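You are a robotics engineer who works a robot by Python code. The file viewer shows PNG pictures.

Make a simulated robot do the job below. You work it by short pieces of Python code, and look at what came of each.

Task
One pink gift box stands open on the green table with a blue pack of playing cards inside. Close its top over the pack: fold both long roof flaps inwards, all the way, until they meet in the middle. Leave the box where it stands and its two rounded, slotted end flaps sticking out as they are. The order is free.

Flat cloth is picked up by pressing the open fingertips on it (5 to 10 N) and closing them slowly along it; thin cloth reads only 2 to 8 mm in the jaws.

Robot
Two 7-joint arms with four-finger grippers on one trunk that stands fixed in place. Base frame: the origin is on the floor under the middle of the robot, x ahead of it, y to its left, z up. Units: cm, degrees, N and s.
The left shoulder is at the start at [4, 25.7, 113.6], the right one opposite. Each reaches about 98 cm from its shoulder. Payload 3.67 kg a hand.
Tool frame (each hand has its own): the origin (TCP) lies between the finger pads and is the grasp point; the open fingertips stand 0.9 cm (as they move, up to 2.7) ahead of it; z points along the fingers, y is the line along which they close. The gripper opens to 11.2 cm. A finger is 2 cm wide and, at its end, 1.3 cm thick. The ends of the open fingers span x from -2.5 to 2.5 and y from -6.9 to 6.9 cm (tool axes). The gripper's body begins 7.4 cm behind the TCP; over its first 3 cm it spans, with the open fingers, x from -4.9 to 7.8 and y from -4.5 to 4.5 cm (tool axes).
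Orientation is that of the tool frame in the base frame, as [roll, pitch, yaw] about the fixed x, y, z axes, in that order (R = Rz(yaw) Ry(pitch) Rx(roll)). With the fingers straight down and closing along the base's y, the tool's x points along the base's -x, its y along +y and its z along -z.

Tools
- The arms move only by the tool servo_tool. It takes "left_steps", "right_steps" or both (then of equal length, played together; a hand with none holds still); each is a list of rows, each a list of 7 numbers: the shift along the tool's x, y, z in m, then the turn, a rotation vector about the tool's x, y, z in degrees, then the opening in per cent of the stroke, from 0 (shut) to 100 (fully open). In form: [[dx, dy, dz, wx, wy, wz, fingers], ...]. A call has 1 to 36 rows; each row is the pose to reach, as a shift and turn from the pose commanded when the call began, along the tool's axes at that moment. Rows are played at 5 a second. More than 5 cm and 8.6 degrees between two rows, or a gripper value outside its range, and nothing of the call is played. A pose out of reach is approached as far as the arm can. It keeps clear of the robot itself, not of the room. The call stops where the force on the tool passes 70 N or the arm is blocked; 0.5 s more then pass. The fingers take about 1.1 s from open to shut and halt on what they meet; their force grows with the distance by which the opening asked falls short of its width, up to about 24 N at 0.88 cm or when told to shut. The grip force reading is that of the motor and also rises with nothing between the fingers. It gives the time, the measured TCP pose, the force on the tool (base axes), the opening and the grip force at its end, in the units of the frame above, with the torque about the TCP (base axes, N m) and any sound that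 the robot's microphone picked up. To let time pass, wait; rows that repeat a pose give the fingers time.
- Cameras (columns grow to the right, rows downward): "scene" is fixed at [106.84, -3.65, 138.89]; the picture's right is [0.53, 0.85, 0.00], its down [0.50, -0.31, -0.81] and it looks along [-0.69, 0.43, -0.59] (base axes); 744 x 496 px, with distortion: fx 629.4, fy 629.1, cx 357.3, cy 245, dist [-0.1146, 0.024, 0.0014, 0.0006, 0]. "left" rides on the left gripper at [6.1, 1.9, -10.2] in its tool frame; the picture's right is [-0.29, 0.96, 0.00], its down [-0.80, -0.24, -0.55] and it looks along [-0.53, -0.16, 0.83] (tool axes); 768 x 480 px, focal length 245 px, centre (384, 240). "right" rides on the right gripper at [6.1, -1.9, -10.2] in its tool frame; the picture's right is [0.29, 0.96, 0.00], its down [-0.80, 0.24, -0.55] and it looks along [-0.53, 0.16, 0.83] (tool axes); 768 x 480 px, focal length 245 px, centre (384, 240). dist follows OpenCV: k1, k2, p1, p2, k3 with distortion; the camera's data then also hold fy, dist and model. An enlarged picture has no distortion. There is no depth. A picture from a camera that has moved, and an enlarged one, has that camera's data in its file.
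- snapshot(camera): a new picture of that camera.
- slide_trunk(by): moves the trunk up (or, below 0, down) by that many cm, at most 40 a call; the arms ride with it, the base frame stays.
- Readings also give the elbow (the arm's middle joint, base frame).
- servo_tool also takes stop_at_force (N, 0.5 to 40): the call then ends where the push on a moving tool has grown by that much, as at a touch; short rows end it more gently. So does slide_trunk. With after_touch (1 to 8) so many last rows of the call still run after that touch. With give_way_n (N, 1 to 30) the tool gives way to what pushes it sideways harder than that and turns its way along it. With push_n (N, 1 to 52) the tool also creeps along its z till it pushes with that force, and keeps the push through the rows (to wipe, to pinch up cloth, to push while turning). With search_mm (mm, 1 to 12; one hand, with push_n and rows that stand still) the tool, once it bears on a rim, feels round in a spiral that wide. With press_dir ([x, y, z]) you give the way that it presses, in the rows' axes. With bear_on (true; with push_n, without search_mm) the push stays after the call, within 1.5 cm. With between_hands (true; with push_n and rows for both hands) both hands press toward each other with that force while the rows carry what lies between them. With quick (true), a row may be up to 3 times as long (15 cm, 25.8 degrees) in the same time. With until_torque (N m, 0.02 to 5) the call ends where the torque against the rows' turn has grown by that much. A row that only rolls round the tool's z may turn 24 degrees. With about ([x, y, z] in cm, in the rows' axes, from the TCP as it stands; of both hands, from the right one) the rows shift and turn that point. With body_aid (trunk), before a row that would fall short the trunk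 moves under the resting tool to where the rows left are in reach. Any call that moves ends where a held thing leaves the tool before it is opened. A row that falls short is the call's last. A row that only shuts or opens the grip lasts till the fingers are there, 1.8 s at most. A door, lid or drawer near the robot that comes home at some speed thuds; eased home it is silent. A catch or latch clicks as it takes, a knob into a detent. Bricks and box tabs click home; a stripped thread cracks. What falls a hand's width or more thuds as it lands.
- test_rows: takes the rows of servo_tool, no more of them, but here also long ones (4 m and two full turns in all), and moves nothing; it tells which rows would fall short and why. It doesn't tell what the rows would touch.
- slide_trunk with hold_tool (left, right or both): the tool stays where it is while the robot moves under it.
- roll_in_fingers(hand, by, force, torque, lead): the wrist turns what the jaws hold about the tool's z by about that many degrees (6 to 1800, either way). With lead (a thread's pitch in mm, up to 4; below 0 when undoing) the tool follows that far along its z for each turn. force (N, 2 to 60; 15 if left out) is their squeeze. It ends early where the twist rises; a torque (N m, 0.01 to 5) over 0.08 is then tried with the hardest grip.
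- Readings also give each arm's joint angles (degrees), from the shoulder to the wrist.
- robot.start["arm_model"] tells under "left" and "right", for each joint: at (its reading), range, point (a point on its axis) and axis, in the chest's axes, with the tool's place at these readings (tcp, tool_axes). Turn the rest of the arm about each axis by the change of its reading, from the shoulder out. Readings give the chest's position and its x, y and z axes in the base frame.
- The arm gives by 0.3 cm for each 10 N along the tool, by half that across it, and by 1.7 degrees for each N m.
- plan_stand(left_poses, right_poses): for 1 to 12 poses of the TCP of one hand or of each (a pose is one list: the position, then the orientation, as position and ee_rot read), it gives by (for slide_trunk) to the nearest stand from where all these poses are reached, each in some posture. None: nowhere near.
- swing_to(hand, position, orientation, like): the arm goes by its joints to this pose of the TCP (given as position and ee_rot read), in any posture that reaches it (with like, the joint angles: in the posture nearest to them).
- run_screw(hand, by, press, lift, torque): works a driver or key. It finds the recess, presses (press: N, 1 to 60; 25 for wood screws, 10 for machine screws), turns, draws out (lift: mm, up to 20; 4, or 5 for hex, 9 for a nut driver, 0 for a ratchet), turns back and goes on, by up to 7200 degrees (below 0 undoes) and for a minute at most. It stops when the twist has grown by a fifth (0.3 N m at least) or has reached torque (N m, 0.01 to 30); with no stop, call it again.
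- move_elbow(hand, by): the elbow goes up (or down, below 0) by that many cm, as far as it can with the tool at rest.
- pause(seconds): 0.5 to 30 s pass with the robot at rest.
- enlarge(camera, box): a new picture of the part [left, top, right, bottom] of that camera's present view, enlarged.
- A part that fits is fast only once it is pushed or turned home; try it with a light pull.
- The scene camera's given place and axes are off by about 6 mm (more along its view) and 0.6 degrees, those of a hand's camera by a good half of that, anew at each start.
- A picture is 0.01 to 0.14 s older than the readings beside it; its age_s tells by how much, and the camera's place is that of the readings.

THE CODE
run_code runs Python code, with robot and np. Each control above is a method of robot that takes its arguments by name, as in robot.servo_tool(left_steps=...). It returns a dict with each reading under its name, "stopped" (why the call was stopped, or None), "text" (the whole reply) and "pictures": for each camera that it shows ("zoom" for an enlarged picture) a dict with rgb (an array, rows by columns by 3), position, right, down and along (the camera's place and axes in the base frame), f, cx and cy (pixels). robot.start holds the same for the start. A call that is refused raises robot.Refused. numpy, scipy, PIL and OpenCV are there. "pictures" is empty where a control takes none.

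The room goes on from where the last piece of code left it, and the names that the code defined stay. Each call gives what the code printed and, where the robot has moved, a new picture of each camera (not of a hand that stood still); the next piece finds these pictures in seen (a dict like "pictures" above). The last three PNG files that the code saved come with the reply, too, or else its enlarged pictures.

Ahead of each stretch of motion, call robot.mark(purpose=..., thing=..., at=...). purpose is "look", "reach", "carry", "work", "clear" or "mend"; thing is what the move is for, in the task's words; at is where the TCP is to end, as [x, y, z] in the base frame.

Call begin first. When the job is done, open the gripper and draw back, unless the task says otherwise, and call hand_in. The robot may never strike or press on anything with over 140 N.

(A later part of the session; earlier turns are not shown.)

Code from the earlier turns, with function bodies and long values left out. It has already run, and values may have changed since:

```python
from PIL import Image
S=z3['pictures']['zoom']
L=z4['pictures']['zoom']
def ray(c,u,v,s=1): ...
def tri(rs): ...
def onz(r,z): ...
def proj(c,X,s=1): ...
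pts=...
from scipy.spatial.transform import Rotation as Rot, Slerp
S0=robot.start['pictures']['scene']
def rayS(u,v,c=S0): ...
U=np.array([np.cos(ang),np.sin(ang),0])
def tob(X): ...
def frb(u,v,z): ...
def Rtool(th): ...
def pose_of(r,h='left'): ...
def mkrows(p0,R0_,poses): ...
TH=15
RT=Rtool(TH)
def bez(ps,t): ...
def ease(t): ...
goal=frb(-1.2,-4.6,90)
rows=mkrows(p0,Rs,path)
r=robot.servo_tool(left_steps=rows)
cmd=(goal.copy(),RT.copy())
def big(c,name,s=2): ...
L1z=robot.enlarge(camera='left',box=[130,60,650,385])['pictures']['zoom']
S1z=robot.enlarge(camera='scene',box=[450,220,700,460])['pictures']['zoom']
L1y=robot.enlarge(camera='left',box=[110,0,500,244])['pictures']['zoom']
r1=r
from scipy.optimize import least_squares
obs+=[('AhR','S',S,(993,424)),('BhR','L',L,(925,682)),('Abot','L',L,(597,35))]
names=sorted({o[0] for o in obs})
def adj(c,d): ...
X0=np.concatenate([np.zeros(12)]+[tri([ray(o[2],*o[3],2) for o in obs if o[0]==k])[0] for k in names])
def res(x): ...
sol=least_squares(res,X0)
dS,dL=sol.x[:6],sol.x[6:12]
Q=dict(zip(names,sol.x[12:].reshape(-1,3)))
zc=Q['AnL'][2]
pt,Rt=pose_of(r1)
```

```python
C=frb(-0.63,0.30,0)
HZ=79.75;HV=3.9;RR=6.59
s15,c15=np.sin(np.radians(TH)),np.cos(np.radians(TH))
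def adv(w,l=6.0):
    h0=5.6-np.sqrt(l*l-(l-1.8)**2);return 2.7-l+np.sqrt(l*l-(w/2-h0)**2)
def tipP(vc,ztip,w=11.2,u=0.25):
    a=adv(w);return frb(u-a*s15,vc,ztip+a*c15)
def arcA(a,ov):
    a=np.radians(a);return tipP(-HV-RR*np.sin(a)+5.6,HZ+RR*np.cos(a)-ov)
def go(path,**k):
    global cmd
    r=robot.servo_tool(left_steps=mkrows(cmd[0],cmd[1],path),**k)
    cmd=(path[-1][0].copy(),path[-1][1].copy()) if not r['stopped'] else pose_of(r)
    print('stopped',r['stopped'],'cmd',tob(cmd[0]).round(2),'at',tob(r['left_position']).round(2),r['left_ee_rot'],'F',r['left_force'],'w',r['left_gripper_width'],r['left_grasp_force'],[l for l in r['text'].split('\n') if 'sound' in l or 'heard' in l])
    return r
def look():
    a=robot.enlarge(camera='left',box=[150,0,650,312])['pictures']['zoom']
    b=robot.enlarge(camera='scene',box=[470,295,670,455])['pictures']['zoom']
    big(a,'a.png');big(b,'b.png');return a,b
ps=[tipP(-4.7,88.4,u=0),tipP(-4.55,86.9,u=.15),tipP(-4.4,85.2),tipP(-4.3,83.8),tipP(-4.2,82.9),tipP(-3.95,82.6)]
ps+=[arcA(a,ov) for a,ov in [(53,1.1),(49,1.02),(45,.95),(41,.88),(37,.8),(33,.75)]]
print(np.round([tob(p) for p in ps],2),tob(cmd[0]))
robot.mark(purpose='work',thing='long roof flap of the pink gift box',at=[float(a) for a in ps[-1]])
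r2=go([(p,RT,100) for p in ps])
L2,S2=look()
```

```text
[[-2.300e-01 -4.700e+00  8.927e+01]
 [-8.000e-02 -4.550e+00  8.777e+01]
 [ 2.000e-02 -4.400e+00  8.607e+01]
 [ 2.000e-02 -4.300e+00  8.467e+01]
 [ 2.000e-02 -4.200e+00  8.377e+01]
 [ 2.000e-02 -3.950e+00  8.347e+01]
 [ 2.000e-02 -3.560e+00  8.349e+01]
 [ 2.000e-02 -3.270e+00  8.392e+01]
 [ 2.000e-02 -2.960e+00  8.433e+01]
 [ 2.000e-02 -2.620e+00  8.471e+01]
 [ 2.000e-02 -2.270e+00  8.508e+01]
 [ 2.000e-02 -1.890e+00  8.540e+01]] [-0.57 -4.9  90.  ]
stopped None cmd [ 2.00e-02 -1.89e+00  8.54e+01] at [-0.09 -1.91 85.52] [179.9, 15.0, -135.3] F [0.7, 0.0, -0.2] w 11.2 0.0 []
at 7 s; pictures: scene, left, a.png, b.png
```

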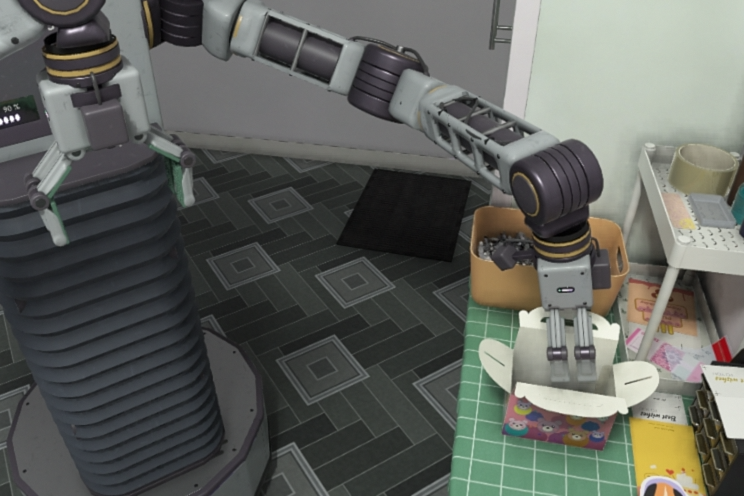

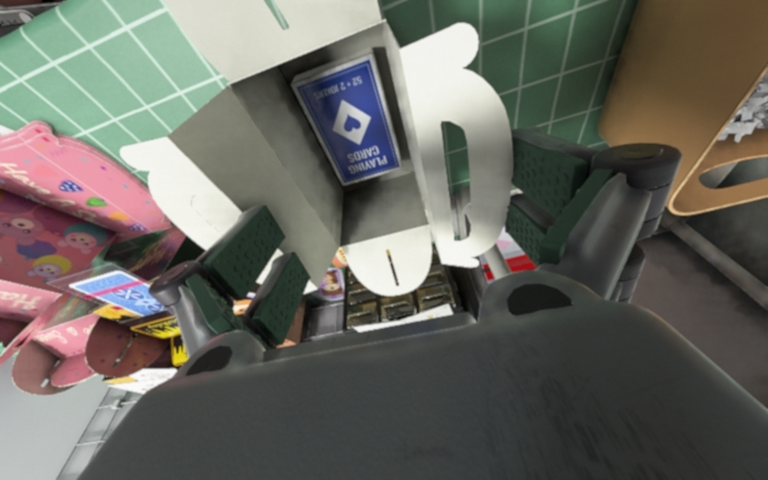

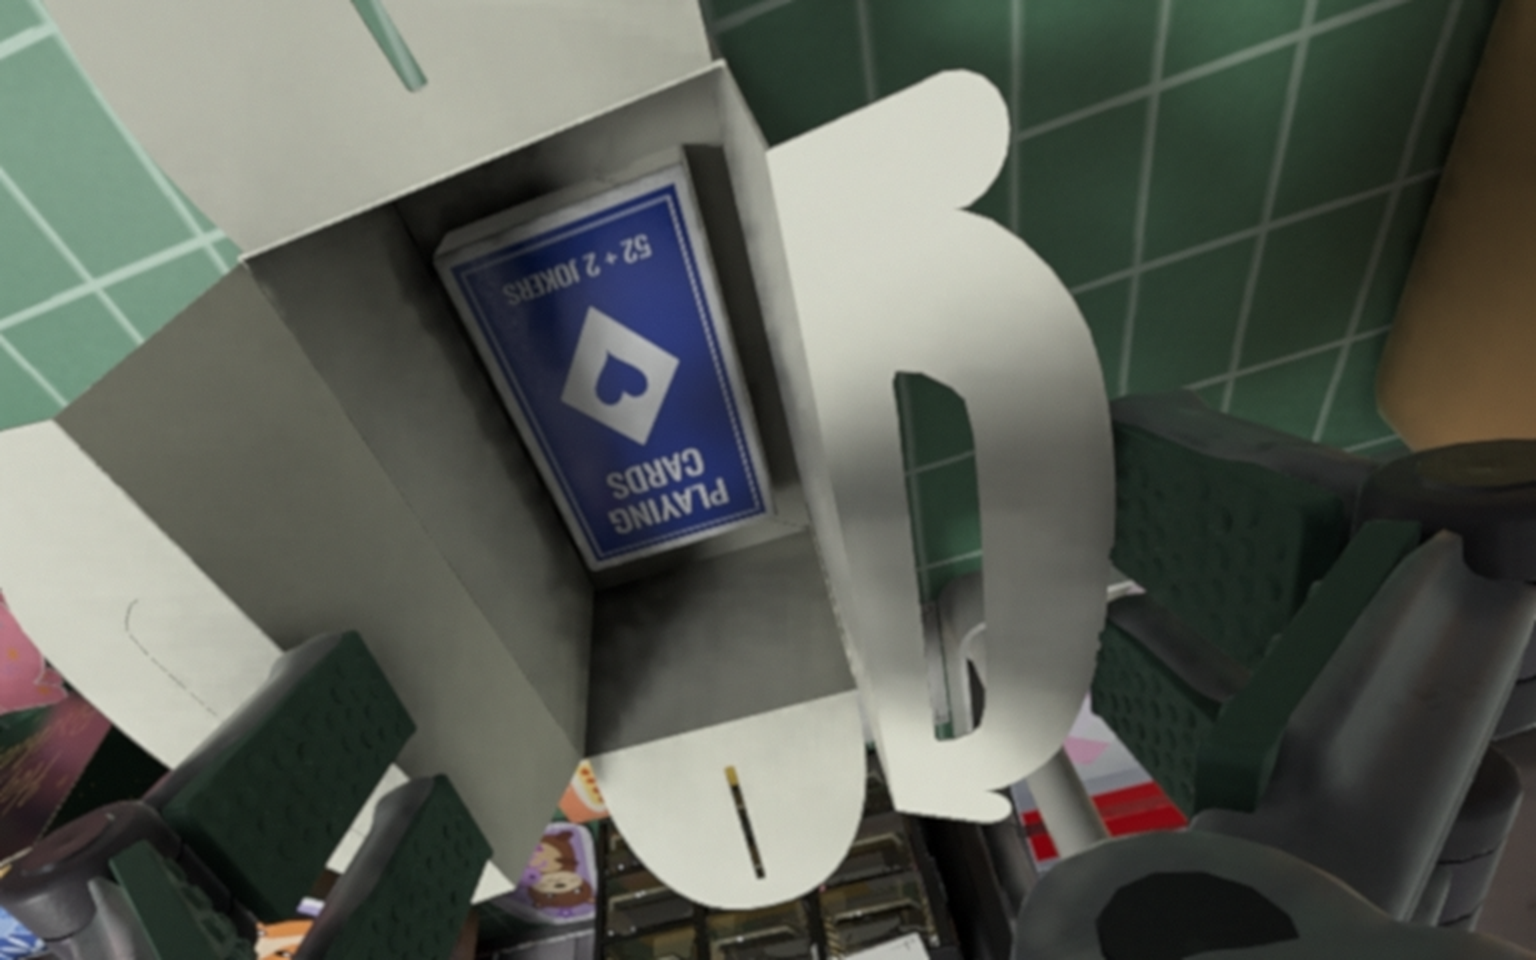

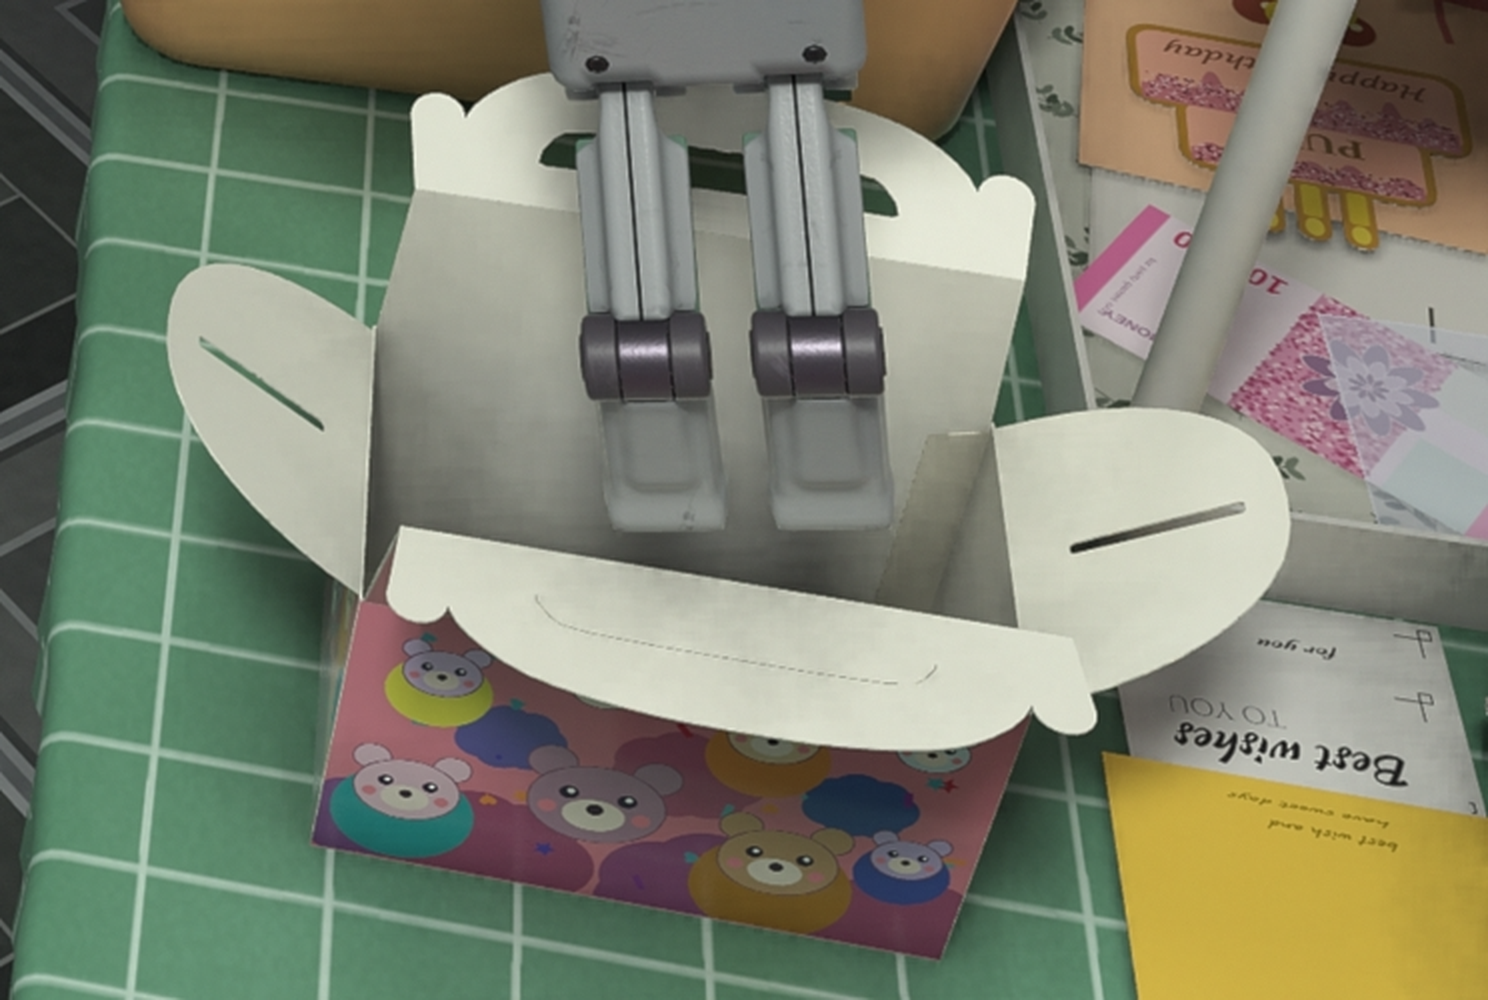

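```python
def T2(Sx,a,Lx,b):
    x,e=tri([ray(adj(Sx,dS),*a,2),ray(adj(Lx,dL),*b,2)]);return tob(x).round(2),round(e[0],2)
def ang_of(x,s): return round(float(np.degrees(np.arctan2(s*(x[1]+0.16)-HV,x[2]-HZ))),1),round(float(np.hypot(s*(x[1]+0.16)-HV,x[2]-HZ)),2)
for k,a,b in [('AcL',(416,189),(767,153)),('AnL',(466,118),(958,208)),('AhL',(376,328),(722,62))]:
    x,e=T2(S2,a,L2,b);print(k,x,e,ang_of(x,-1),'was',tob(Q[k]).round(2),ang_of(tob(Q[k]),-1))
ps=[arcA(a,ov) for a,ov in [(29,.75),(24,.8),(18,.9),(11,1.0),(4,1.05),(-3,1.1),(-10,1.15),(-17,1.2),(-23,1.25),(-28,1.3),(-32,1.35),(-35.5,1.4),(-38,1.4)]]
print(np.round([tob(p) for p in ps],2))
robot.mark(purpose='work',thing='long roof flap of the pink gift box',at=[float(a) for a in ps[-1]])
r3=go([(p,RT,100) for p in ps])
L3,S3=look()
```

```text
AcL [-6.27 -4.13 83.89] 0.0 (1.0, 4.14) was [-6.31 -5.58 83.63] (21.4, 4.17)
AnL [-5.36 -5.89 84.54] 0.0 (20.9, 5.13) was [-5.38 -7.46 83.7 ] (40.7, 5.21)
AhL [-6.57 -4.05 79.74] 0.02 (-135.0, 0.01) was [-6.57 -4.09 79.71] (138.9, 0.05)
[[ 2.000e-02 -1.490e+00  8.563e+01]
 [ 2.000e-02 -9.800e-01  8.584e+01]
 [ 2.000e-02 -3.400e-01  8.599e+01]
 [ 2.000e-02  4.400e-01  8.609e+01]
 [ 2.000e-02  1.240e+00  8.614e+01]
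 [ 2.000e-02  2.040e+00  8.610e+01]
 [ 2.000e-02  2.840e+00  8.596e+01]
 [ 2.000e-02  3.630e+00  8.572e+01]
 [ 2.000e-02  4.270e+00  8.544e+01]
 [ 2.000e-02  4.790e+00  8.514e+01]
 [ 2.000e-02  5.190e+00  8.486e+01]
 [ 2.000e-02  5.530e+00  8.458e+01]
 [ 2.000e-02  5.760e+00  8.441e+01]]
stopped None cmd [2.000e-02 5.760e+00 8.441e+01] at [-0.14  5.99 84.69] [179.9, 15.0, -135.3] F [-0.2, -0.3, 0.2] w 11.2 0.1 ['heard: thud']
at 10 s; pictures: scene, left, a.png, b.png
```

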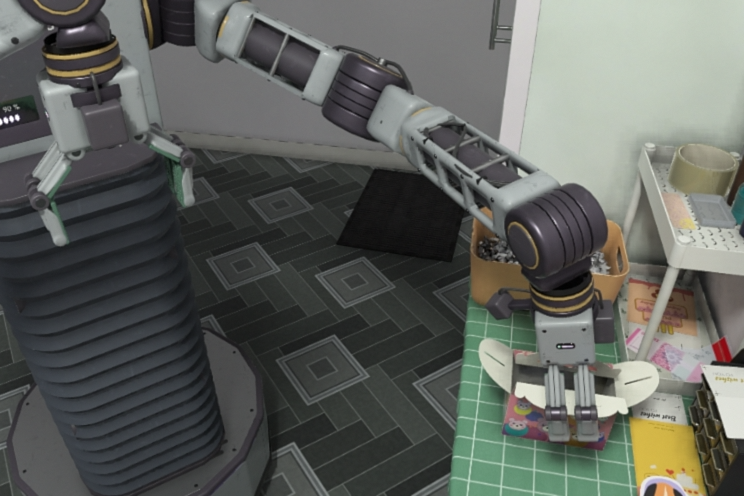

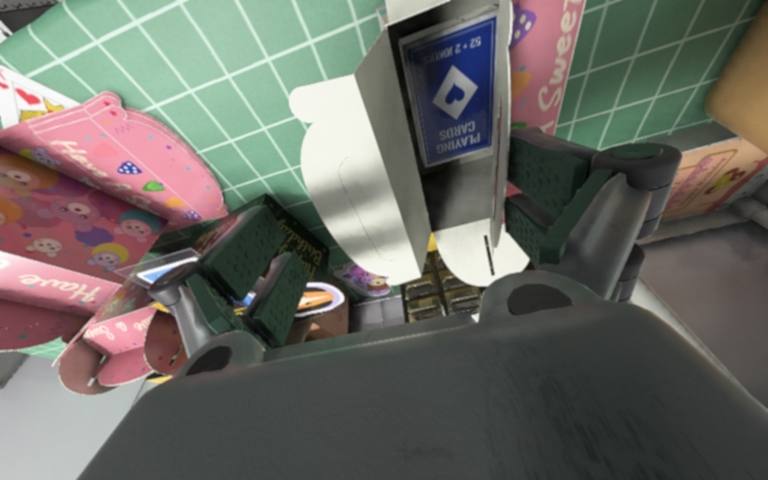

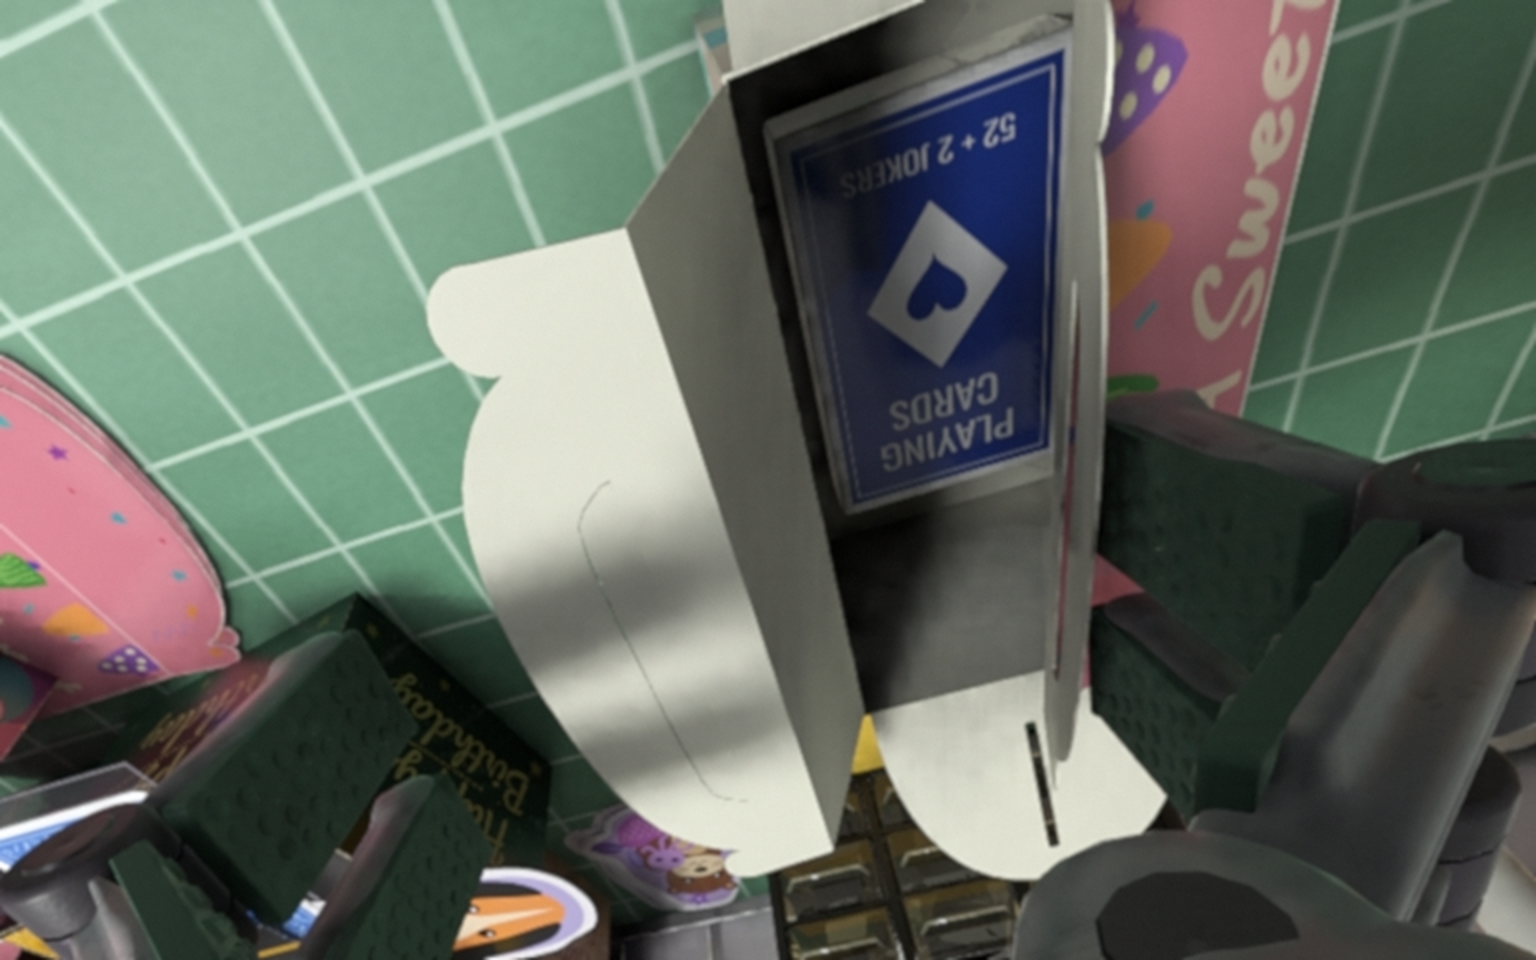

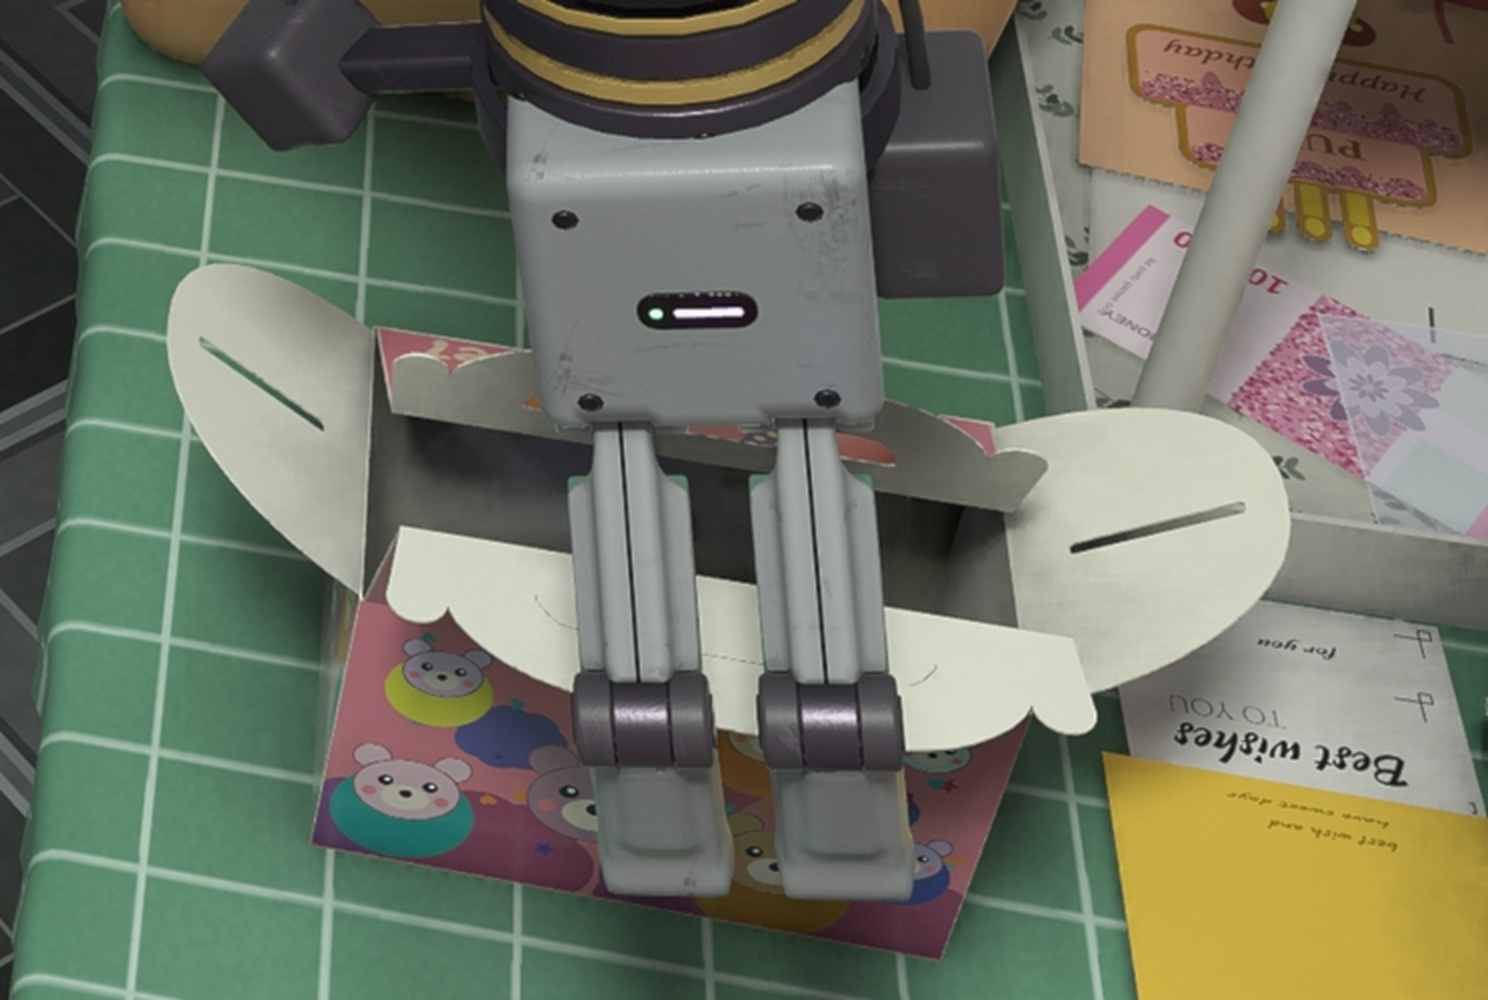

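```python
print(r3['text'])
def onu(r,u):
    p,d=r;return p+d*(u-(p-C)@U)/(d@U)
x,e=T2(S3,(451,374),L3,(1100,146));print('AnL',x,e,ang_of(x,-1))
for k,a,u in [('AcL',(393,412),-6.3),('AcR',(1014,512),6.08),('AnL',(451,374),-5.38),('AnR',(995,455),5.14)]:
    x=tob(onu(ray(adj(S3,dS),*a,2),u));print(k,x.round(2),ang_of(x,-1))
x,e=T2(S3,(400,526),L3,(626,229));print('BcL',x,e,ang_of(x,1))
x,e=T2(S3,(448,606),L3,(501,376));print('BnL',x,e,ang_of(x,1))
x,e=T2(S3,(362,599),L3,(727,80));print('BhL',x,e)
sc=robot.snapshot(camera='scene')['pictures']['scene']
d=np.abs(sc['rgb'].astype(int)-S0['rgb'].astype(int)).max(2)
Image.fromarray(np.clip(d*4,0,255).astype('uint8')).save('a.png')
rr=robot.snapshot(camera='right')['pictures']['right'];Image.fromarray(rr['rgb']).save('b.png')
```

```text
clock: 9.7
left_position: [79.25, 41.03, 84.69]
left_ee_rot: [179.9, 15.0, -135.3]
left_force: [-0.2, -0.3, 0.2]
left_torque: [0.04, -0.03, 0.03]
left_gripper_width: 11.2
left_grasp_force: 0.1
left_joint angles: [70.6, 29.6, -55.1, 45.6, 48.3, -85.9, 54.1]
left_elbow: [34.71, 40.52, 104.56]
right_position: [50.77, 2.41, 107.56]
right_ee_rot: [-179.9, -0.1, -179.9]
right_force: [0.2, 0.1, 0.8]
right_torque: [0.0, 0.03, 0.01]
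right_gripper_width: 11.2
right_grasp_force: 0.1
right_joint angles: [92.6, 17.7, -70.4, 93.3, -86.4, 110.2, -103.3]
right_elbow: [38.42, -33.3, 116.3]
left joints allow a turn about the tool's z of: [230.0, -120.0]
trunk travel left (down, up): [-25.6, 25.8]
chest position: [0.67, -0.08, 113.51]
chest axes: [[1.0, 0.0, -0.0057], [0.0, 1.0, -0.0012], [0.0057, 0.0012, 1.0]]
heard: thud
AnL [-5.31  0.22 82.93] 0.03 (-53.4, 5.33)
AcL [-6.300e+00  8.000e-02  8.143e+01] (-68.0, 4.47)
AcR [ 6.08 -0.25 81.07] (-71.0, 4.03)
AnL [-5.38  0.6  83.28] (-52.9, 5.84)
AnR [ 5.14  0.53 83.33] (-52.0, 5.83)
BcL [-6.29  5.26 83.6 ] 0.03 (21.5, 4.14)
BnL [-5.38  7.15 83.67] 0.01 (41.0, 5.2)
BhL [-6.56  3.76 79.72] 0.02
at 10 s; pictures: a.png, b.png
```

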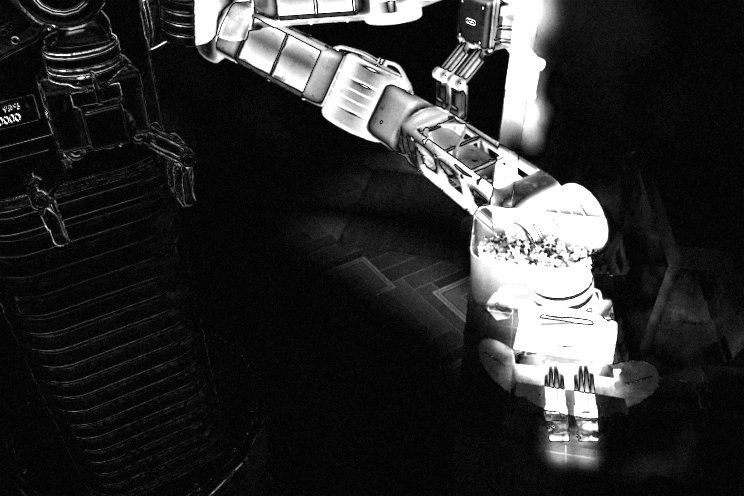

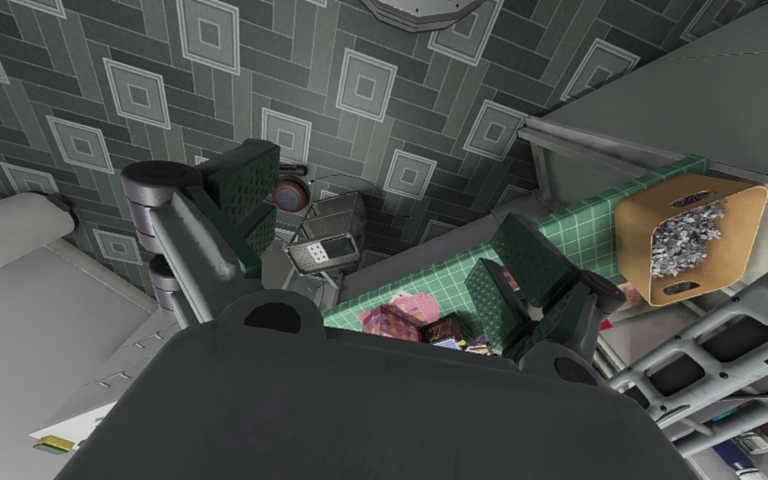

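```python
def arcB(a,ov):
    a=np.radians(a);return tipP(HV+RR*np.sin(a)-5.6,HZ+RR*np.cos(a)-ov)
ps=[tipP(5.3,83.2),tipP(4.6,82.5),tipP(3.9,82.3)]
ps+=[arcB(a,ov) for a,ov in [(52,1.4),(47,1.3),(41,1.22),(34,1.15),(26,1.15),(18,1.15),(10,1.15),(2,1.15),(-6,1.2),(-13,1.25),(-19,1.3),(-24,1.35),(-27.5,1.4),(-30,1.45),(-32,1.5),(-33.5,1.5),(-34.6,1.5),(-35.5,1.5)]]
print(np.round([tob(p) for p in ps],2))
robot.mark(purpose='work',thing='second long roof flap of the pink gift box',at=[float(a) for a in ps[-1]])
r4=go([(p,RT,100) for p in ps])
L4,S4=look()
```

```text
[[ 2.000e-02  5.300e+00  8.407e+01]
 [ 2.000e-02  4.600e+00  8.337e+01]
 [ 2.000e-02  3.900e+00  8.317e+01]
 [ 2.000e-02  3.490e+00  8.328e+01]
 [ 2.000e-02  3.120e+00  8.381e+01]
 [ 2.000e-02  2.620e+00  8.437e+01]
 [ 2.000e-02  1.990e+00  8.493e+01]
 [ 2.000e-02  1.190e+00  8.539e+01]
 [ 2.000e-02  3.400e-01  8.574e+01]
 [ 2.000e-02 -5.600e-01  8.596e+01]
 [ 2.000e-02 -1.470e+00  8.606e+01]
 [ 2.000e-02 -2.390e+00  8.597e+01]
 [ 2.000e-02 -3.180e+00  8.579e+01]
 [ 2.000e-02 -3.850e+00  8.555e+01]
 [ 2.000e-02 -4.380e+00  8.529e+01]
 [ 2.000e-02 -4.740e+00  8.506e+01]
 [ 2.000e-02 -4.990e+00  8.488e+01]
 [ 2.000e-02 -5.190e+00  8.471e+01]
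 [ 2.000e-02 -5.340e+00  8.461e+01]
 [ 2.000e-02 -5.440e+00  8.454e+01]
 [ 2.000e-02 -5.530e+00  8.448e+01]]
stopped None cmd [ 2.000e-02 -5.530e+00  8.448e+01] at [-0.3  -5.36 84.8 ] [179.9, 15.0, -135.3] F [0.5, 0.3, 0.6] w 11.2 0.0 []
at 14 s; pictures: scene, left, a.png, b.png
```

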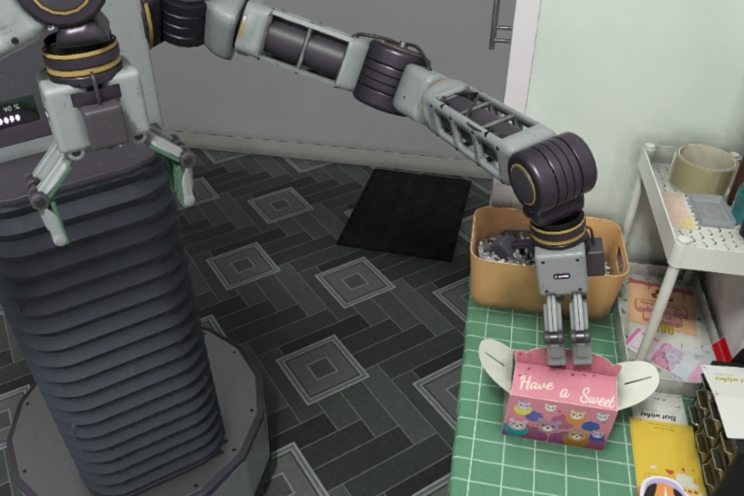

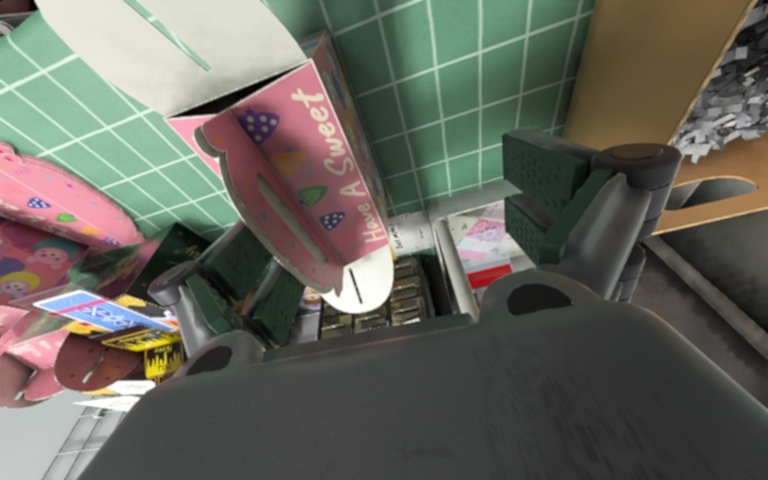

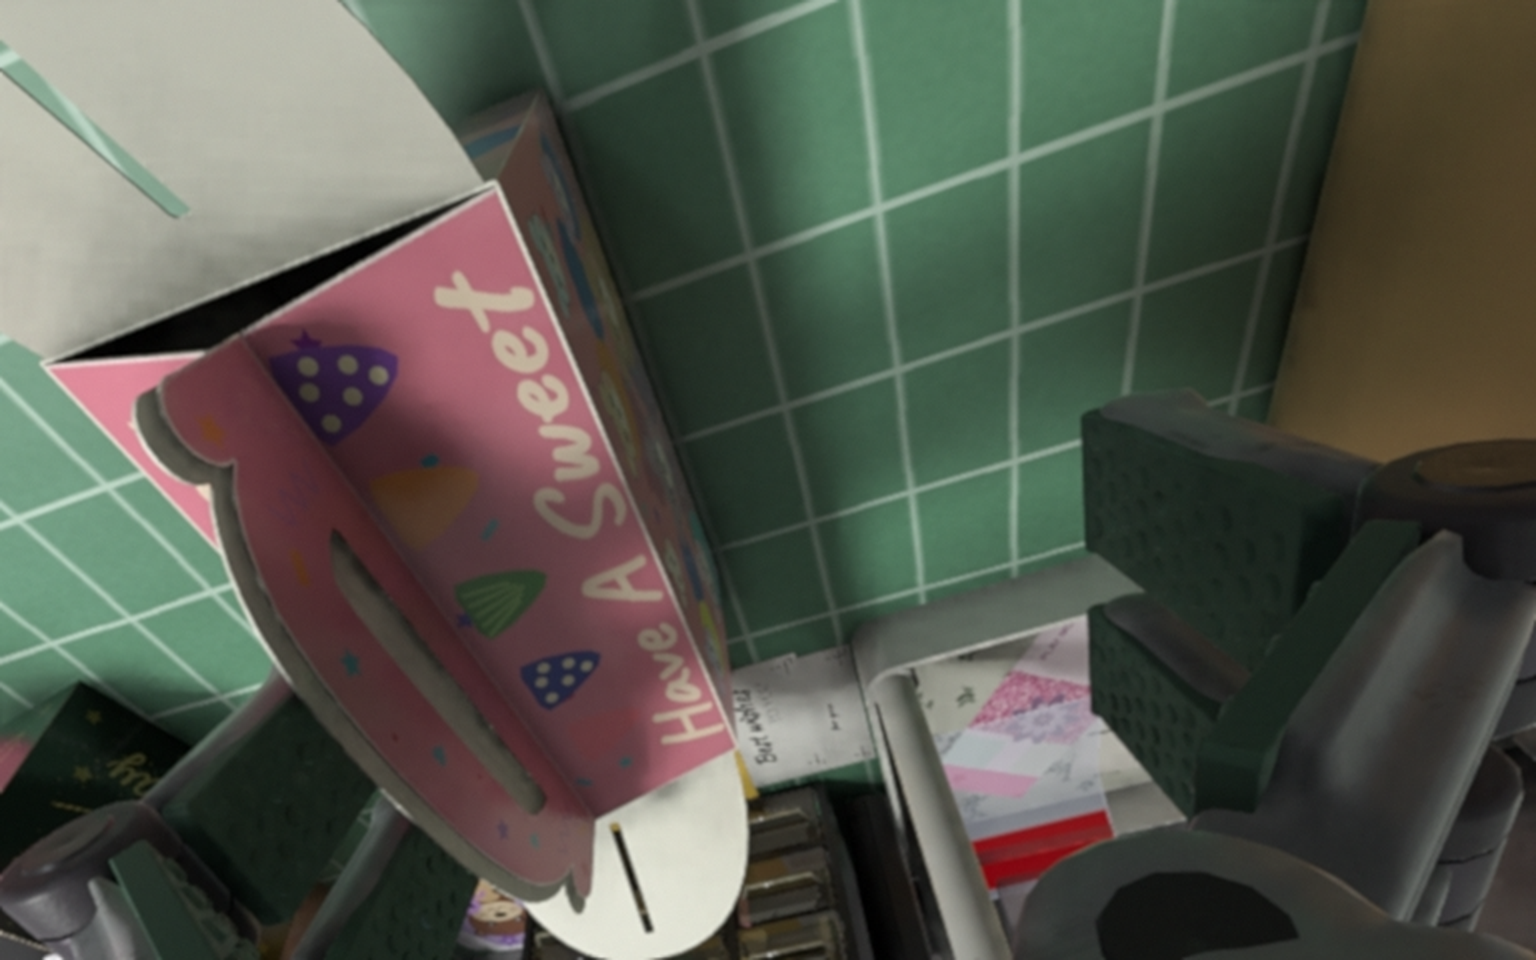

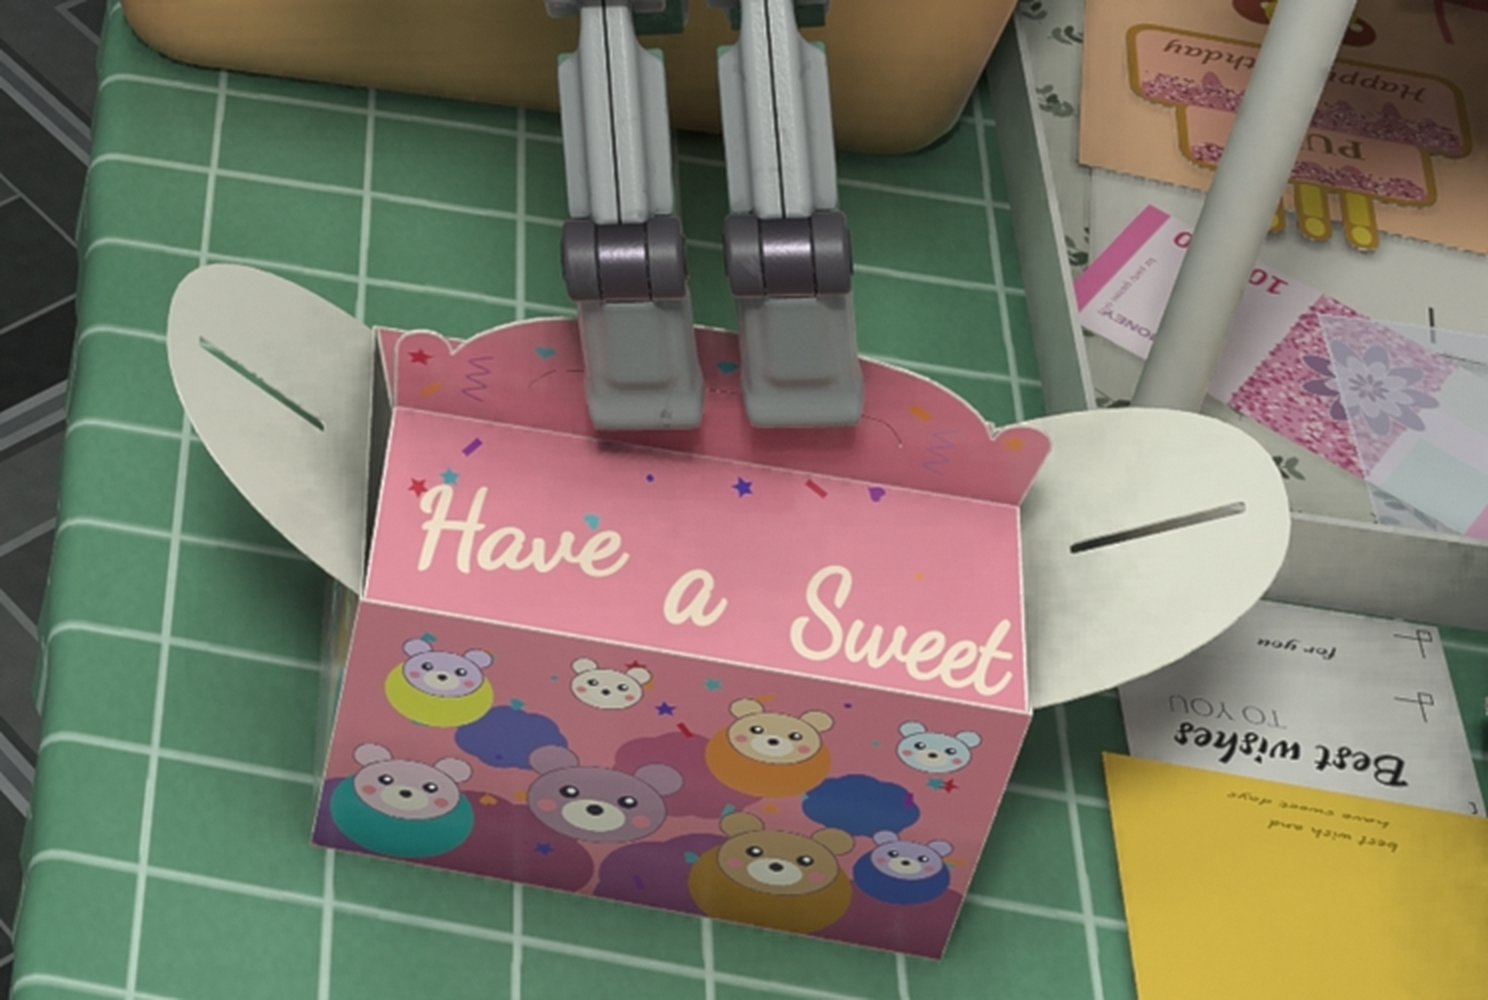

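```python
L4z=robot.enlarge(camera='left',box=[160,85,290,175])['pictures']['zoom'];big(L4z,'a.png')
S4z=robot.enlarge(camera='scene',box=[490,330,590,410])['pictures']['zoom'];big(S4z,'b.png')
x,e=T2(S4,(453,354),L4,(211,486));print('BnL',x,e,ang_of(x,1))
for k,a,u,s in [('AnL',(236,462),-5.38,-1),('BnL',(211,486),-5.38,1),('AcL',(246,331),-6.3,-1),('AhL',(496,184),-6.57,-1),('BhL',(46,363),-6.57,1)]:
    x=tob(onu(ray(adj(L4,dL),*a,2),u));print(k,x.round(2),ang_of(x,s))
def flap_pt(name,s,rot):
    x=tob(Q[name]);r_=s*(x[1]+0.16)-HV;h=x[2]-HZ;a=np.arctan2(r_,h)-np.radians(rot);R_=np.hypot(r_,h)
    return frb(x[0],s*(HV+R_*np.sin(a))-0.16,HZ+R_*np.cos(a))
def fitrot(name,s,cam,d,px):
    rs=np.arange(60,110,0.1);es=[np.linalg.norm(proj(adj(cam,d),flap_pt(name,s,a),2)-px) for a in rs];i=np.argmin(es);return round(rs[i],1),round(es[i],1),tob(flap_pt(name,s,rs[i])).round(2)
print('A now',fitrot('AnL',-1,L4,dL,(236,462)),'A held',fitrot('AnL',-1,S3,dS,(451,374)),fitrot('AnL',-1,L3,dL,(1100,146)))
print('B now',fitrot('BnL',1,L4,dL,(211,486)),fitrot('BnL',1,S4,dS,(453,354)))
```

```text
BnL [-5.3   0.14 83.42] 0.07 (-44.4, 5.14)
AnL [-5.38 -0.37 83.4 ] (-45.4, 5.19)
BnL [-5.38 -0.21 83.9 ] (-43.6, 5.73)
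AcL [-6.3  -0.61 81.68] (-60.7, 3.95)
AhL [-6.57 -4.25 80.38] (17.1, 0.66)
BhL [-6.57  3.27 80.29] (-40.8, 0.72)
A now (np.float64(85.8), np.float64(1.0), array([-5.38, -0.37, 83.43])) A held (np.float64(94.5), np.float64(2.5), array([-5.38,  0.14, 82.83])) (np.float64(95.1), np.float64(15.5), array([-5.38,  0.17, 82.78]))
B now (np.float64(85.5), np.float64(13.3), array([-5.390e+00,  8.000e-02,  8.347e+01])) (np.float64(77.0), np.float64(3.3), array([-5.39,  0.68, 83.97]))
at 14 s; pictures: a.png, b.png
```

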